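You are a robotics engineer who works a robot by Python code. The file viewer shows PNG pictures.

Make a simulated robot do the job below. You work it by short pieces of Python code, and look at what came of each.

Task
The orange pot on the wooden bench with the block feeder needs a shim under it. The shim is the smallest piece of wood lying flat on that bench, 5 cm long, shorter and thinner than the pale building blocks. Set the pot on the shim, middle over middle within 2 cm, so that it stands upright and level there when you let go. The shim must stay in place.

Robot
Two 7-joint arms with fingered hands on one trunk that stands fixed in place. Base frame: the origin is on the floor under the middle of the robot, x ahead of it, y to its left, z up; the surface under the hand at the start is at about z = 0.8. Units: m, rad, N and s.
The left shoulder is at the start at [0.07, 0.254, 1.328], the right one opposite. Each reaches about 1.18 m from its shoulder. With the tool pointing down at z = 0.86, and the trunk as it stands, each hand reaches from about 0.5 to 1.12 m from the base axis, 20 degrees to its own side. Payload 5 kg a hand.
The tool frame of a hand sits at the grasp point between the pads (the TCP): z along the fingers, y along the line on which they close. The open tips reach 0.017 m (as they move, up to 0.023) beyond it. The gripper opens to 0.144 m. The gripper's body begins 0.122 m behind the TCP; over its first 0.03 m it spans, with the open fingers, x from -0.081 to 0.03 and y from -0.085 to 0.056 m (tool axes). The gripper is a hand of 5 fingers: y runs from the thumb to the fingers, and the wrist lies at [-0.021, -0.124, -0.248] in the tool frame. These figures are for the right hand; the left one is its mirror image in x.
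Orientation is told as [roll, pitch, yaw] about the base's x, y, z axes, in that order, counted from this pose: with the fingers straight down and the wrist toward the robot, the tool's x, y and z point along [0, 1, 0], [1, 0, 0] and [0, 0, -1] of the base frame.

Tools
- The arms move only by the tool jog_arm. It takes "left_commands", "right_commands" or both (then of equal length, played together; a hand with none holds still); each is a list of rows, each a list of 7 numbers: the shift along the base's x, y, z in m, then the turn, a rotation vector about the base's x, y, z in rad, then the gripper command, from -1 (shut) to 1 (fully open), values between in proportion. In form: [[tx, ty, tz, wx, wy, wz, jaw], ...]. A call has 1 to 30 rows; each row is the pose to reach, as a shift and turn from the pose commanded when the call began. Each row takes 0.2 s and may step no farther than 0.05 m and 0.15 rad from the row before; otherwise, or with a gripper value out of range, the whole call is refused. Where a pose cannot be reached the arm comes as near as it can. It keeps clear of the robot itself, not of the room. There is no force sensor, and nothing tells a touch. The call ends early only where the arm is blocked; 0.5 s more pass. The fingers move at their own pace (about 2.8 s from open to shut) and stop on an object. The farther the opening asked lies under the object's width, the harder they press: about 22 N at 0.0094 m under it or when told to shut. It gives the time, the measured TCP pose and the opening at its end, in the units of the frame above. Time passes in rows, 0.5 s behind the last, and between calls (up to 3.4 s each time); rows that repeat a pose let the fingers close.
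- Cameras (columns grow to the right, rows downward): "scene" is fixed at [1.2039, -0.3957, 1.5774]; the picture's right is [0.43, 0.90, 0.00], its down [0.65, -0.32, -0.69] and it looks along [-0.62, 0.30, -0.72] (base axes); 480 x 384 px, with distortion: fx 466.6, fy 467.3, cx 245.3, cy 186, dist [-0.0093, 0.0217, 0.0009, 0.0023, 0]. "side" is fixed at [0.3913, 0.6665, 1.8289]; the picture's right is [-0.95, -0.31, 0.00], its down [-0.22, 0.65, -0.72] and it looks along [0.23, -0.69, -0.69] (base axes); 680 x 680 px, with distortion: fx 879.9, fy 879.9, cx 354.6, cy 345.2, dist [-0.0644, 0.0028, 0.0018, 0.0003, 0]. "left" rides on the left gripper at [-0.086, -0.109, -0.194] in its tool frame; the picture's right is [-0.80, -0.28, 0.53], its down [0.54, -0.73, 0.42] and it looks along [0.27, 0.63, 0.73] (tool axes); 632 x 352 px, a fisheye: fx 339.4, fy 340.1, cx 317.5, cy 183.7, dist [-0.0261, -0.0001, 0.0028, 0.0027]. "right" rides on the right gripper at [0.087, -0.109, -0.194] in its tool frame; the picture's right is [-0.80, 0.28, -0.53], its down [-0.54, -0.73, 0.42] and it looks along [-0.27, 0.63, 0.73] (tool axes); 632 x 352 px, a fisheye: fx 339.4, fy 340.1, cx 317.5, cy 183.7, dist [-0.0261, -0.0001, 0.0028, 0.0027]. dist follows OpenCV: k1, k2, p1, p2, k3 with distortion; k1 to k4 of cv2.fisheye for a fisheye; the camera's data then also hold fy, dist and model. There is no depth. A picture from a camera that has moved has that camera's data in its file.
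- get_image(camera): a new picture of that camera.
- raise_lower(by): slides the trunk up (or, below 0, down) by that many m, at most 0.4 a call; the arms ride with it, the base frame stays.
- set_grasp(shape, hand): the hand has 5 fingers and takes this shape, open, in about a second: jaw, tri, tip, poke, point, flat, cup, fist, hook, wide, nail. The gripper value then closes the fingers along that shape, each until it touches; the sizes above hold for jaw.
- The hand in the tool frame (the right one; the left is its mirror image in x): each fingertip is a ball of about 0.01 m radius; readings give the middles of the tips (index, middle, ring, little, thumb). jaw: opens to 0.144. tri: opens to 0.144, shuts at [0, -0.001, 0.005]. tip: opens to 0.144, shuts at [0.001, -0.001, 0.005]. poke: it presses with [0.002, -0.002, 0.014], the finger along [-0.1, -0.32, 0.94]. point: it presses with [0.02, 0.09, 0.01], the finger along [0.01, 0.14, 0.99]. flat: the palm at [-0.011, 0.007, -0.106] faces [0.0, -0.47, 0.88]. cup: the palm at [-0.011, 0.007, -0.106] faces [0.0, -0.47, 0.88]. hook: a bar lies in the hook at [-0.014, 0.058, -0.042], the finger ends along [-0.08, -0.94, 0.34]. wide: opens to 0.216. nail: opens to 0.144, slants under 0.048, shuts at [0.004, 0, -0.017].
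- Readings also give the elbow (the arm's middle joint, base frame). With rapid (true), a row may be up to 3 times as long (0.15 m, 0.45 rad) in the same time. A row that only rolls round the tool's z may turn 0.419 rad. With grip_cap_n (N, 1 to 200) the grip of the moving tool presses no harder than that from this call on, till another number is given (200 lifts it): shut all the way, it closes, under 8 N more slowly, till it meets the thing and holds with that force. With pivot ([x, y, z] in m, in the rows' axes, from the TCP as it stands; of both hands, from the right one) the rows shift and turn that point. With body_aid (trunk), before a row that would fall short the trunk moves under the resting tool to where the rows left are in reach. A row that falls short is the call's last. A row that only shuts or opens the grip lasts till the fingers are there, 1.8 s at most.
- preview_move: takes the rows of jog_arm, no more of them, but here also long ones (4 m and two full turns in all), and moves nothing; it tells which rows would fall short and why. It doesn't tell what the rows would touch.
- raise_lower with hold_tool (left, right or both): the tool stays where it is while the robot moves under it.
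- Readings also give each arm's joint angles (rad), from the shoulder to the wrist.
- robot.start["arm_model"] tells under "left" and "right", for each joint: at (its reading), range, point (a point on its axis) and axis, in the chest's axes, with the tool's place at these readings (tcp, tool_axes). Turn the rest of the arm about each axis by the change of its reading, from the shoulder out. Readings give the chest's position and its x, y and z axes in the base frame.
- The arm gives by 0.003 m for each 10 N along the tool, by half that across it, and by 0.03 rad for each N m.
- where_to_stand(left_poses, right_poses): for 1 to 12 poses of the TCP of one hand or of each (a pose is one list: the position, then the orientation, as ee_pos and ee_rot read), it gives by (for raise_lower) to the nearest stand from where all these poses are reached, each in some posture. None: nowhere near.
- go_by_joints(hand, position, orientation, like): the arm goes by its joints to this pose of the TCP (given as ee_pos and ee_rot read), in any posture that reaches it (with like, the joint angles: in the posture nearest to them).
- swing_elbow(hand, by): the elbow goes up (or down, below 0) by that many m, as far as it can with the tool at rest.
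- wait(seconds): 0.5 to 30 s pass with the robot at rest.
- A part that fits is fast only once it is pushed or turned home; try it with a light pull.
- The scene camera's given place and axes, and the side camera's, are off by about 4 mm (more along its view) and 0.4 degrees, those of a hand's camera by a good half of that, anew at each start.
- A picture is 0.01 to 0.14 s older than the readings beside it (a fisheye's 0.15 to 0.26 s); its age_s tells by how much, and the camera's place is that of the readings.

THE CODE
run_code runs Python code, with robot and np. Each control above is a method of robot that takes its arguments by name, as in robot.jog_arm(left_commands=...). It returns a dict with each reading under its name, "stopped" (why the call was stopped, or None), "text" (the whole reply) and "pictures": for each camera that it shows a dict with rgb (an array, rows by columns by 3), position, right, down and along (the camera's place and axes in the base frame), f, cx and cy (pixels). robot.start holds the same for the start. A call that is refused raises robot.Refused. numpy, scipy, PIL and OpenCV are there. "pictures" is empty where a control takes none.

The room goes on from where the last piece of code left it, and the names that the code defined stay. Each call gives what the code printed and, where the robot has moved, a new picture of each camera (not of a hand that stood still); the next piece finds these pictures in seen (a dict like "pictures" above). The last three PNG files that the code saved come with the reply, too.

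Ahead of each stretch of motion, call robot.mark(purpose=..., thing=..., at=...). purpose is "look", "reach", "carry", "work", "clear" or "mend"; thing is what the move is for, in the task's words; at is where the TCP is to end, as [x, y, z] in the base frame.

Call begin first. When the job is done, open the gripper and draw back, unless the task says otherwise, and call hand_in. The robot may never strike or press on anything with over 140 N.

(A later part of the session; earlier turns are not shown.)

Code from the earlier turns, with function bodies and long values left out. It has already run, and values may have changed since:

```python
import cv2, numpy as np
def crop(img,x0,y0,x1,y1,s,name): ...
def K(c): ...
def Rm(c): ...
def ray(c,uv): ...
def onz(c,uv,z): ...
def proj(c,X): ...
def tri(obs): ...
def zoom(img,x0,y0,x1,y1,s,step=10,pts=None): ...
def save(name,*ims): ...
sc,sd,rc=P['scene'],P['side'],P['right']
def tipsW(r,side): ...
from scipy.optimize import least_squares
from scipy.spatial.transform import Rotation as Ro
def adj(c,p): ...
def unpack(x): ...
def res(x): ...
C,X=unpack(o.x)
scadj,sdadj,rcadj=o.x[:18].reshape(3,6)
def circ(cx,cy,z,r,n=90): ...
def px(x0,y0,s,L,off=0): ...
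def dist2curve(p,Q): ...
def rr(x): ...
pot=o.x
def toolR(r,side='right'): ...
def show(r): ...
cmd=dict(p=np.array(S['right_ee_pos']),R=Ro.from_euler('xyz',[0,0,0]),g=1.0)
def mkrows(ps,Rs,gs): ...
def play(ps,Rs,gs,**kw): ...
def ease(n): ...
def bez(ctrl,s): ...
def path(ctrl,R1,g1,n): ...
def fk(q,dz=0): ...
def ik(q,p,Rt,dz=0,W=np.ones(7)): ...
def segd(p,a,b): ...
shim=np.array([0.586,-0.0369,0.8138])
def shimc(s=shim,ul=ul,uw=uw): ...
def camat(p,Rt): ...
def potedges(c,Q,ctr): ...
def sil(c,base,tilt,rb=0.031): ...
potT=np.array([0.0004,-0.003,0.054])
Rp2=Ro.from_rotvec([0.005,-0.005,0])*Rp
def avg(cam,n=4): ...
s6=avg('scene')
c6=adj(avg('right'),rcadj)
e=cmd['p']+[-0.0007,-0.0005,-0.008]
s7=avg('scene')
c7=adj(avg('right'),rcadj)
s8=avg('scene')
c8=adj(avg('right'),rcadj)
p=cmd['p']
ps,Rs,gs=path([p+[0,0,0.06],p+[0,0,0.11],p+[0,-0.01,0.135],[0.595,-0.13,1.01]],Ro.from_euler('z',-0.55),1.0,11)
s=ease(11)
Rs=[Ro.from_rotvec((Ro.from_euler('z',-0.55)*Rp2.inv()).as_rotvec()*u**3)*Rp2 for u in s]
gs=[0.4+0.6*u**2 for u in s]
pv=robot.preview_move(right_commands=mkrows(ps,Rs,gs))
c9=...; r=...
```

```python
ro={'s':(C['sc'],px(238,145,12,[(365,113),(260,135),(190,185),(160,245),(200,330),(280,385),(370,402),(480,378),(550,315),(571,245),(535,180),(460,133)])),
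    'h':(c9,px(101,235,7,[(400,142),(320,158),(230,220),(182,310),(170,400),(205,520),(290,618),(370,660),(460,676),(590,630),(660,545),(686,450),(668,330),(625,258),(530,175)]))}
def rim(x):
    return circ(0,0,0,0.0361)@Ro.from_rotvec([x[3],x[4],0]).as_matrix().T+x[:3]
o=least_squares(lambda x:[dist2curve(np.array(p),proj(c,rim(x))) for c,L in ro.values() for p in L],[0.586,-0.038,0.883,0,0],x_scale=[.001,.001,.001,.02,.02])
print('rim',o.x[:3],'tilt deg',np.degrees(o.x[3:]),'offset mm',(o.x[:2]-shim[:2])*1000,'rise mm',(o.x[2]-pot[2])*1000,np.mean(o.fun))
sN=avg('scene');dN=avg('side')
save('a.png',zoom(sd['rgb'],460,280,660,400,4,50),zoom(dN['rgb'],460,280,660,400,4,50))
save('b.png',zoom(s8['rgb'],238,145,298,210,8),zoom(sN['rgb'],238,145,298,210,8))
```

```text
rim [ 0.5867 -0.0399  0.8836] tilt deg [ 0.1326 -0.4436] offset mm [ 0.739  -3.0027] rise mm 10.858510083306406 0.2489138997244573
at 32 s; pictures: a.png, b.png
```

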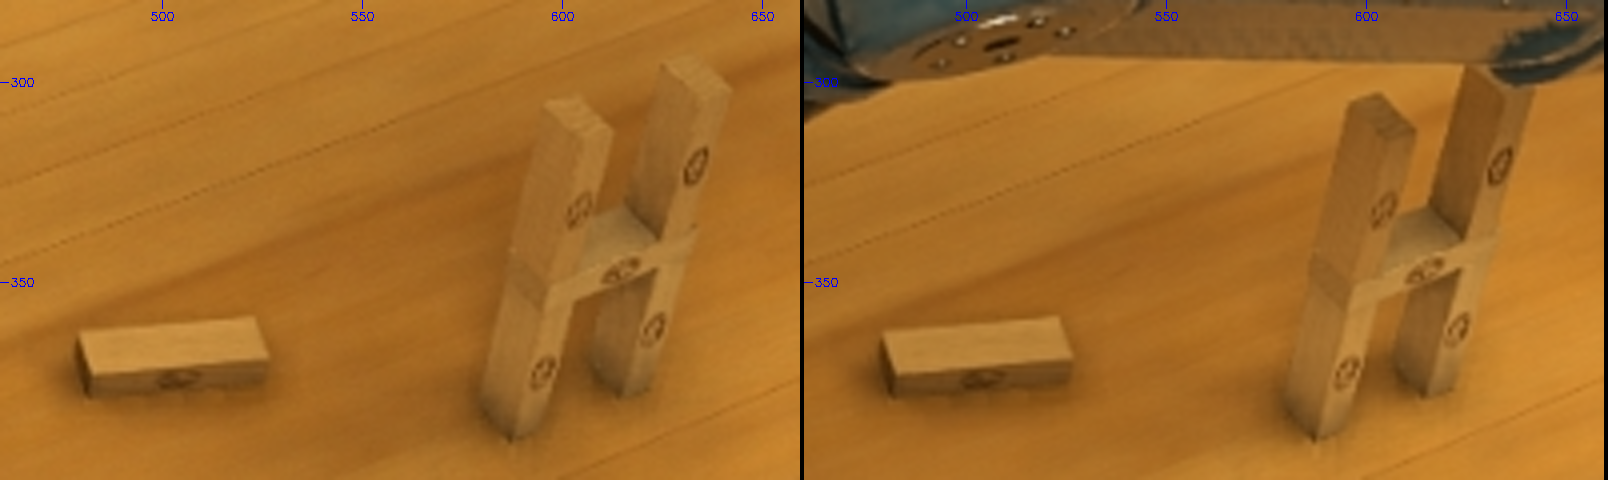

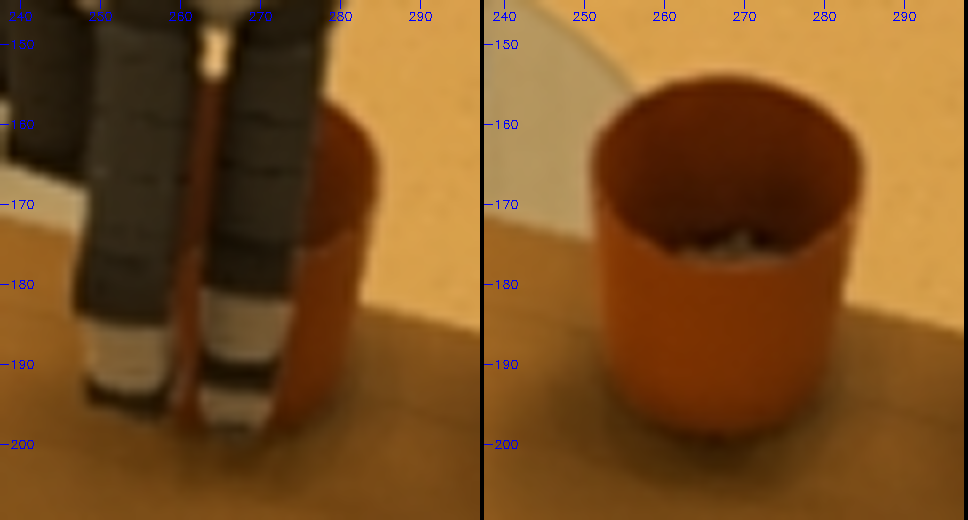

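Request:
hand_in()

```text
Handed in.
```

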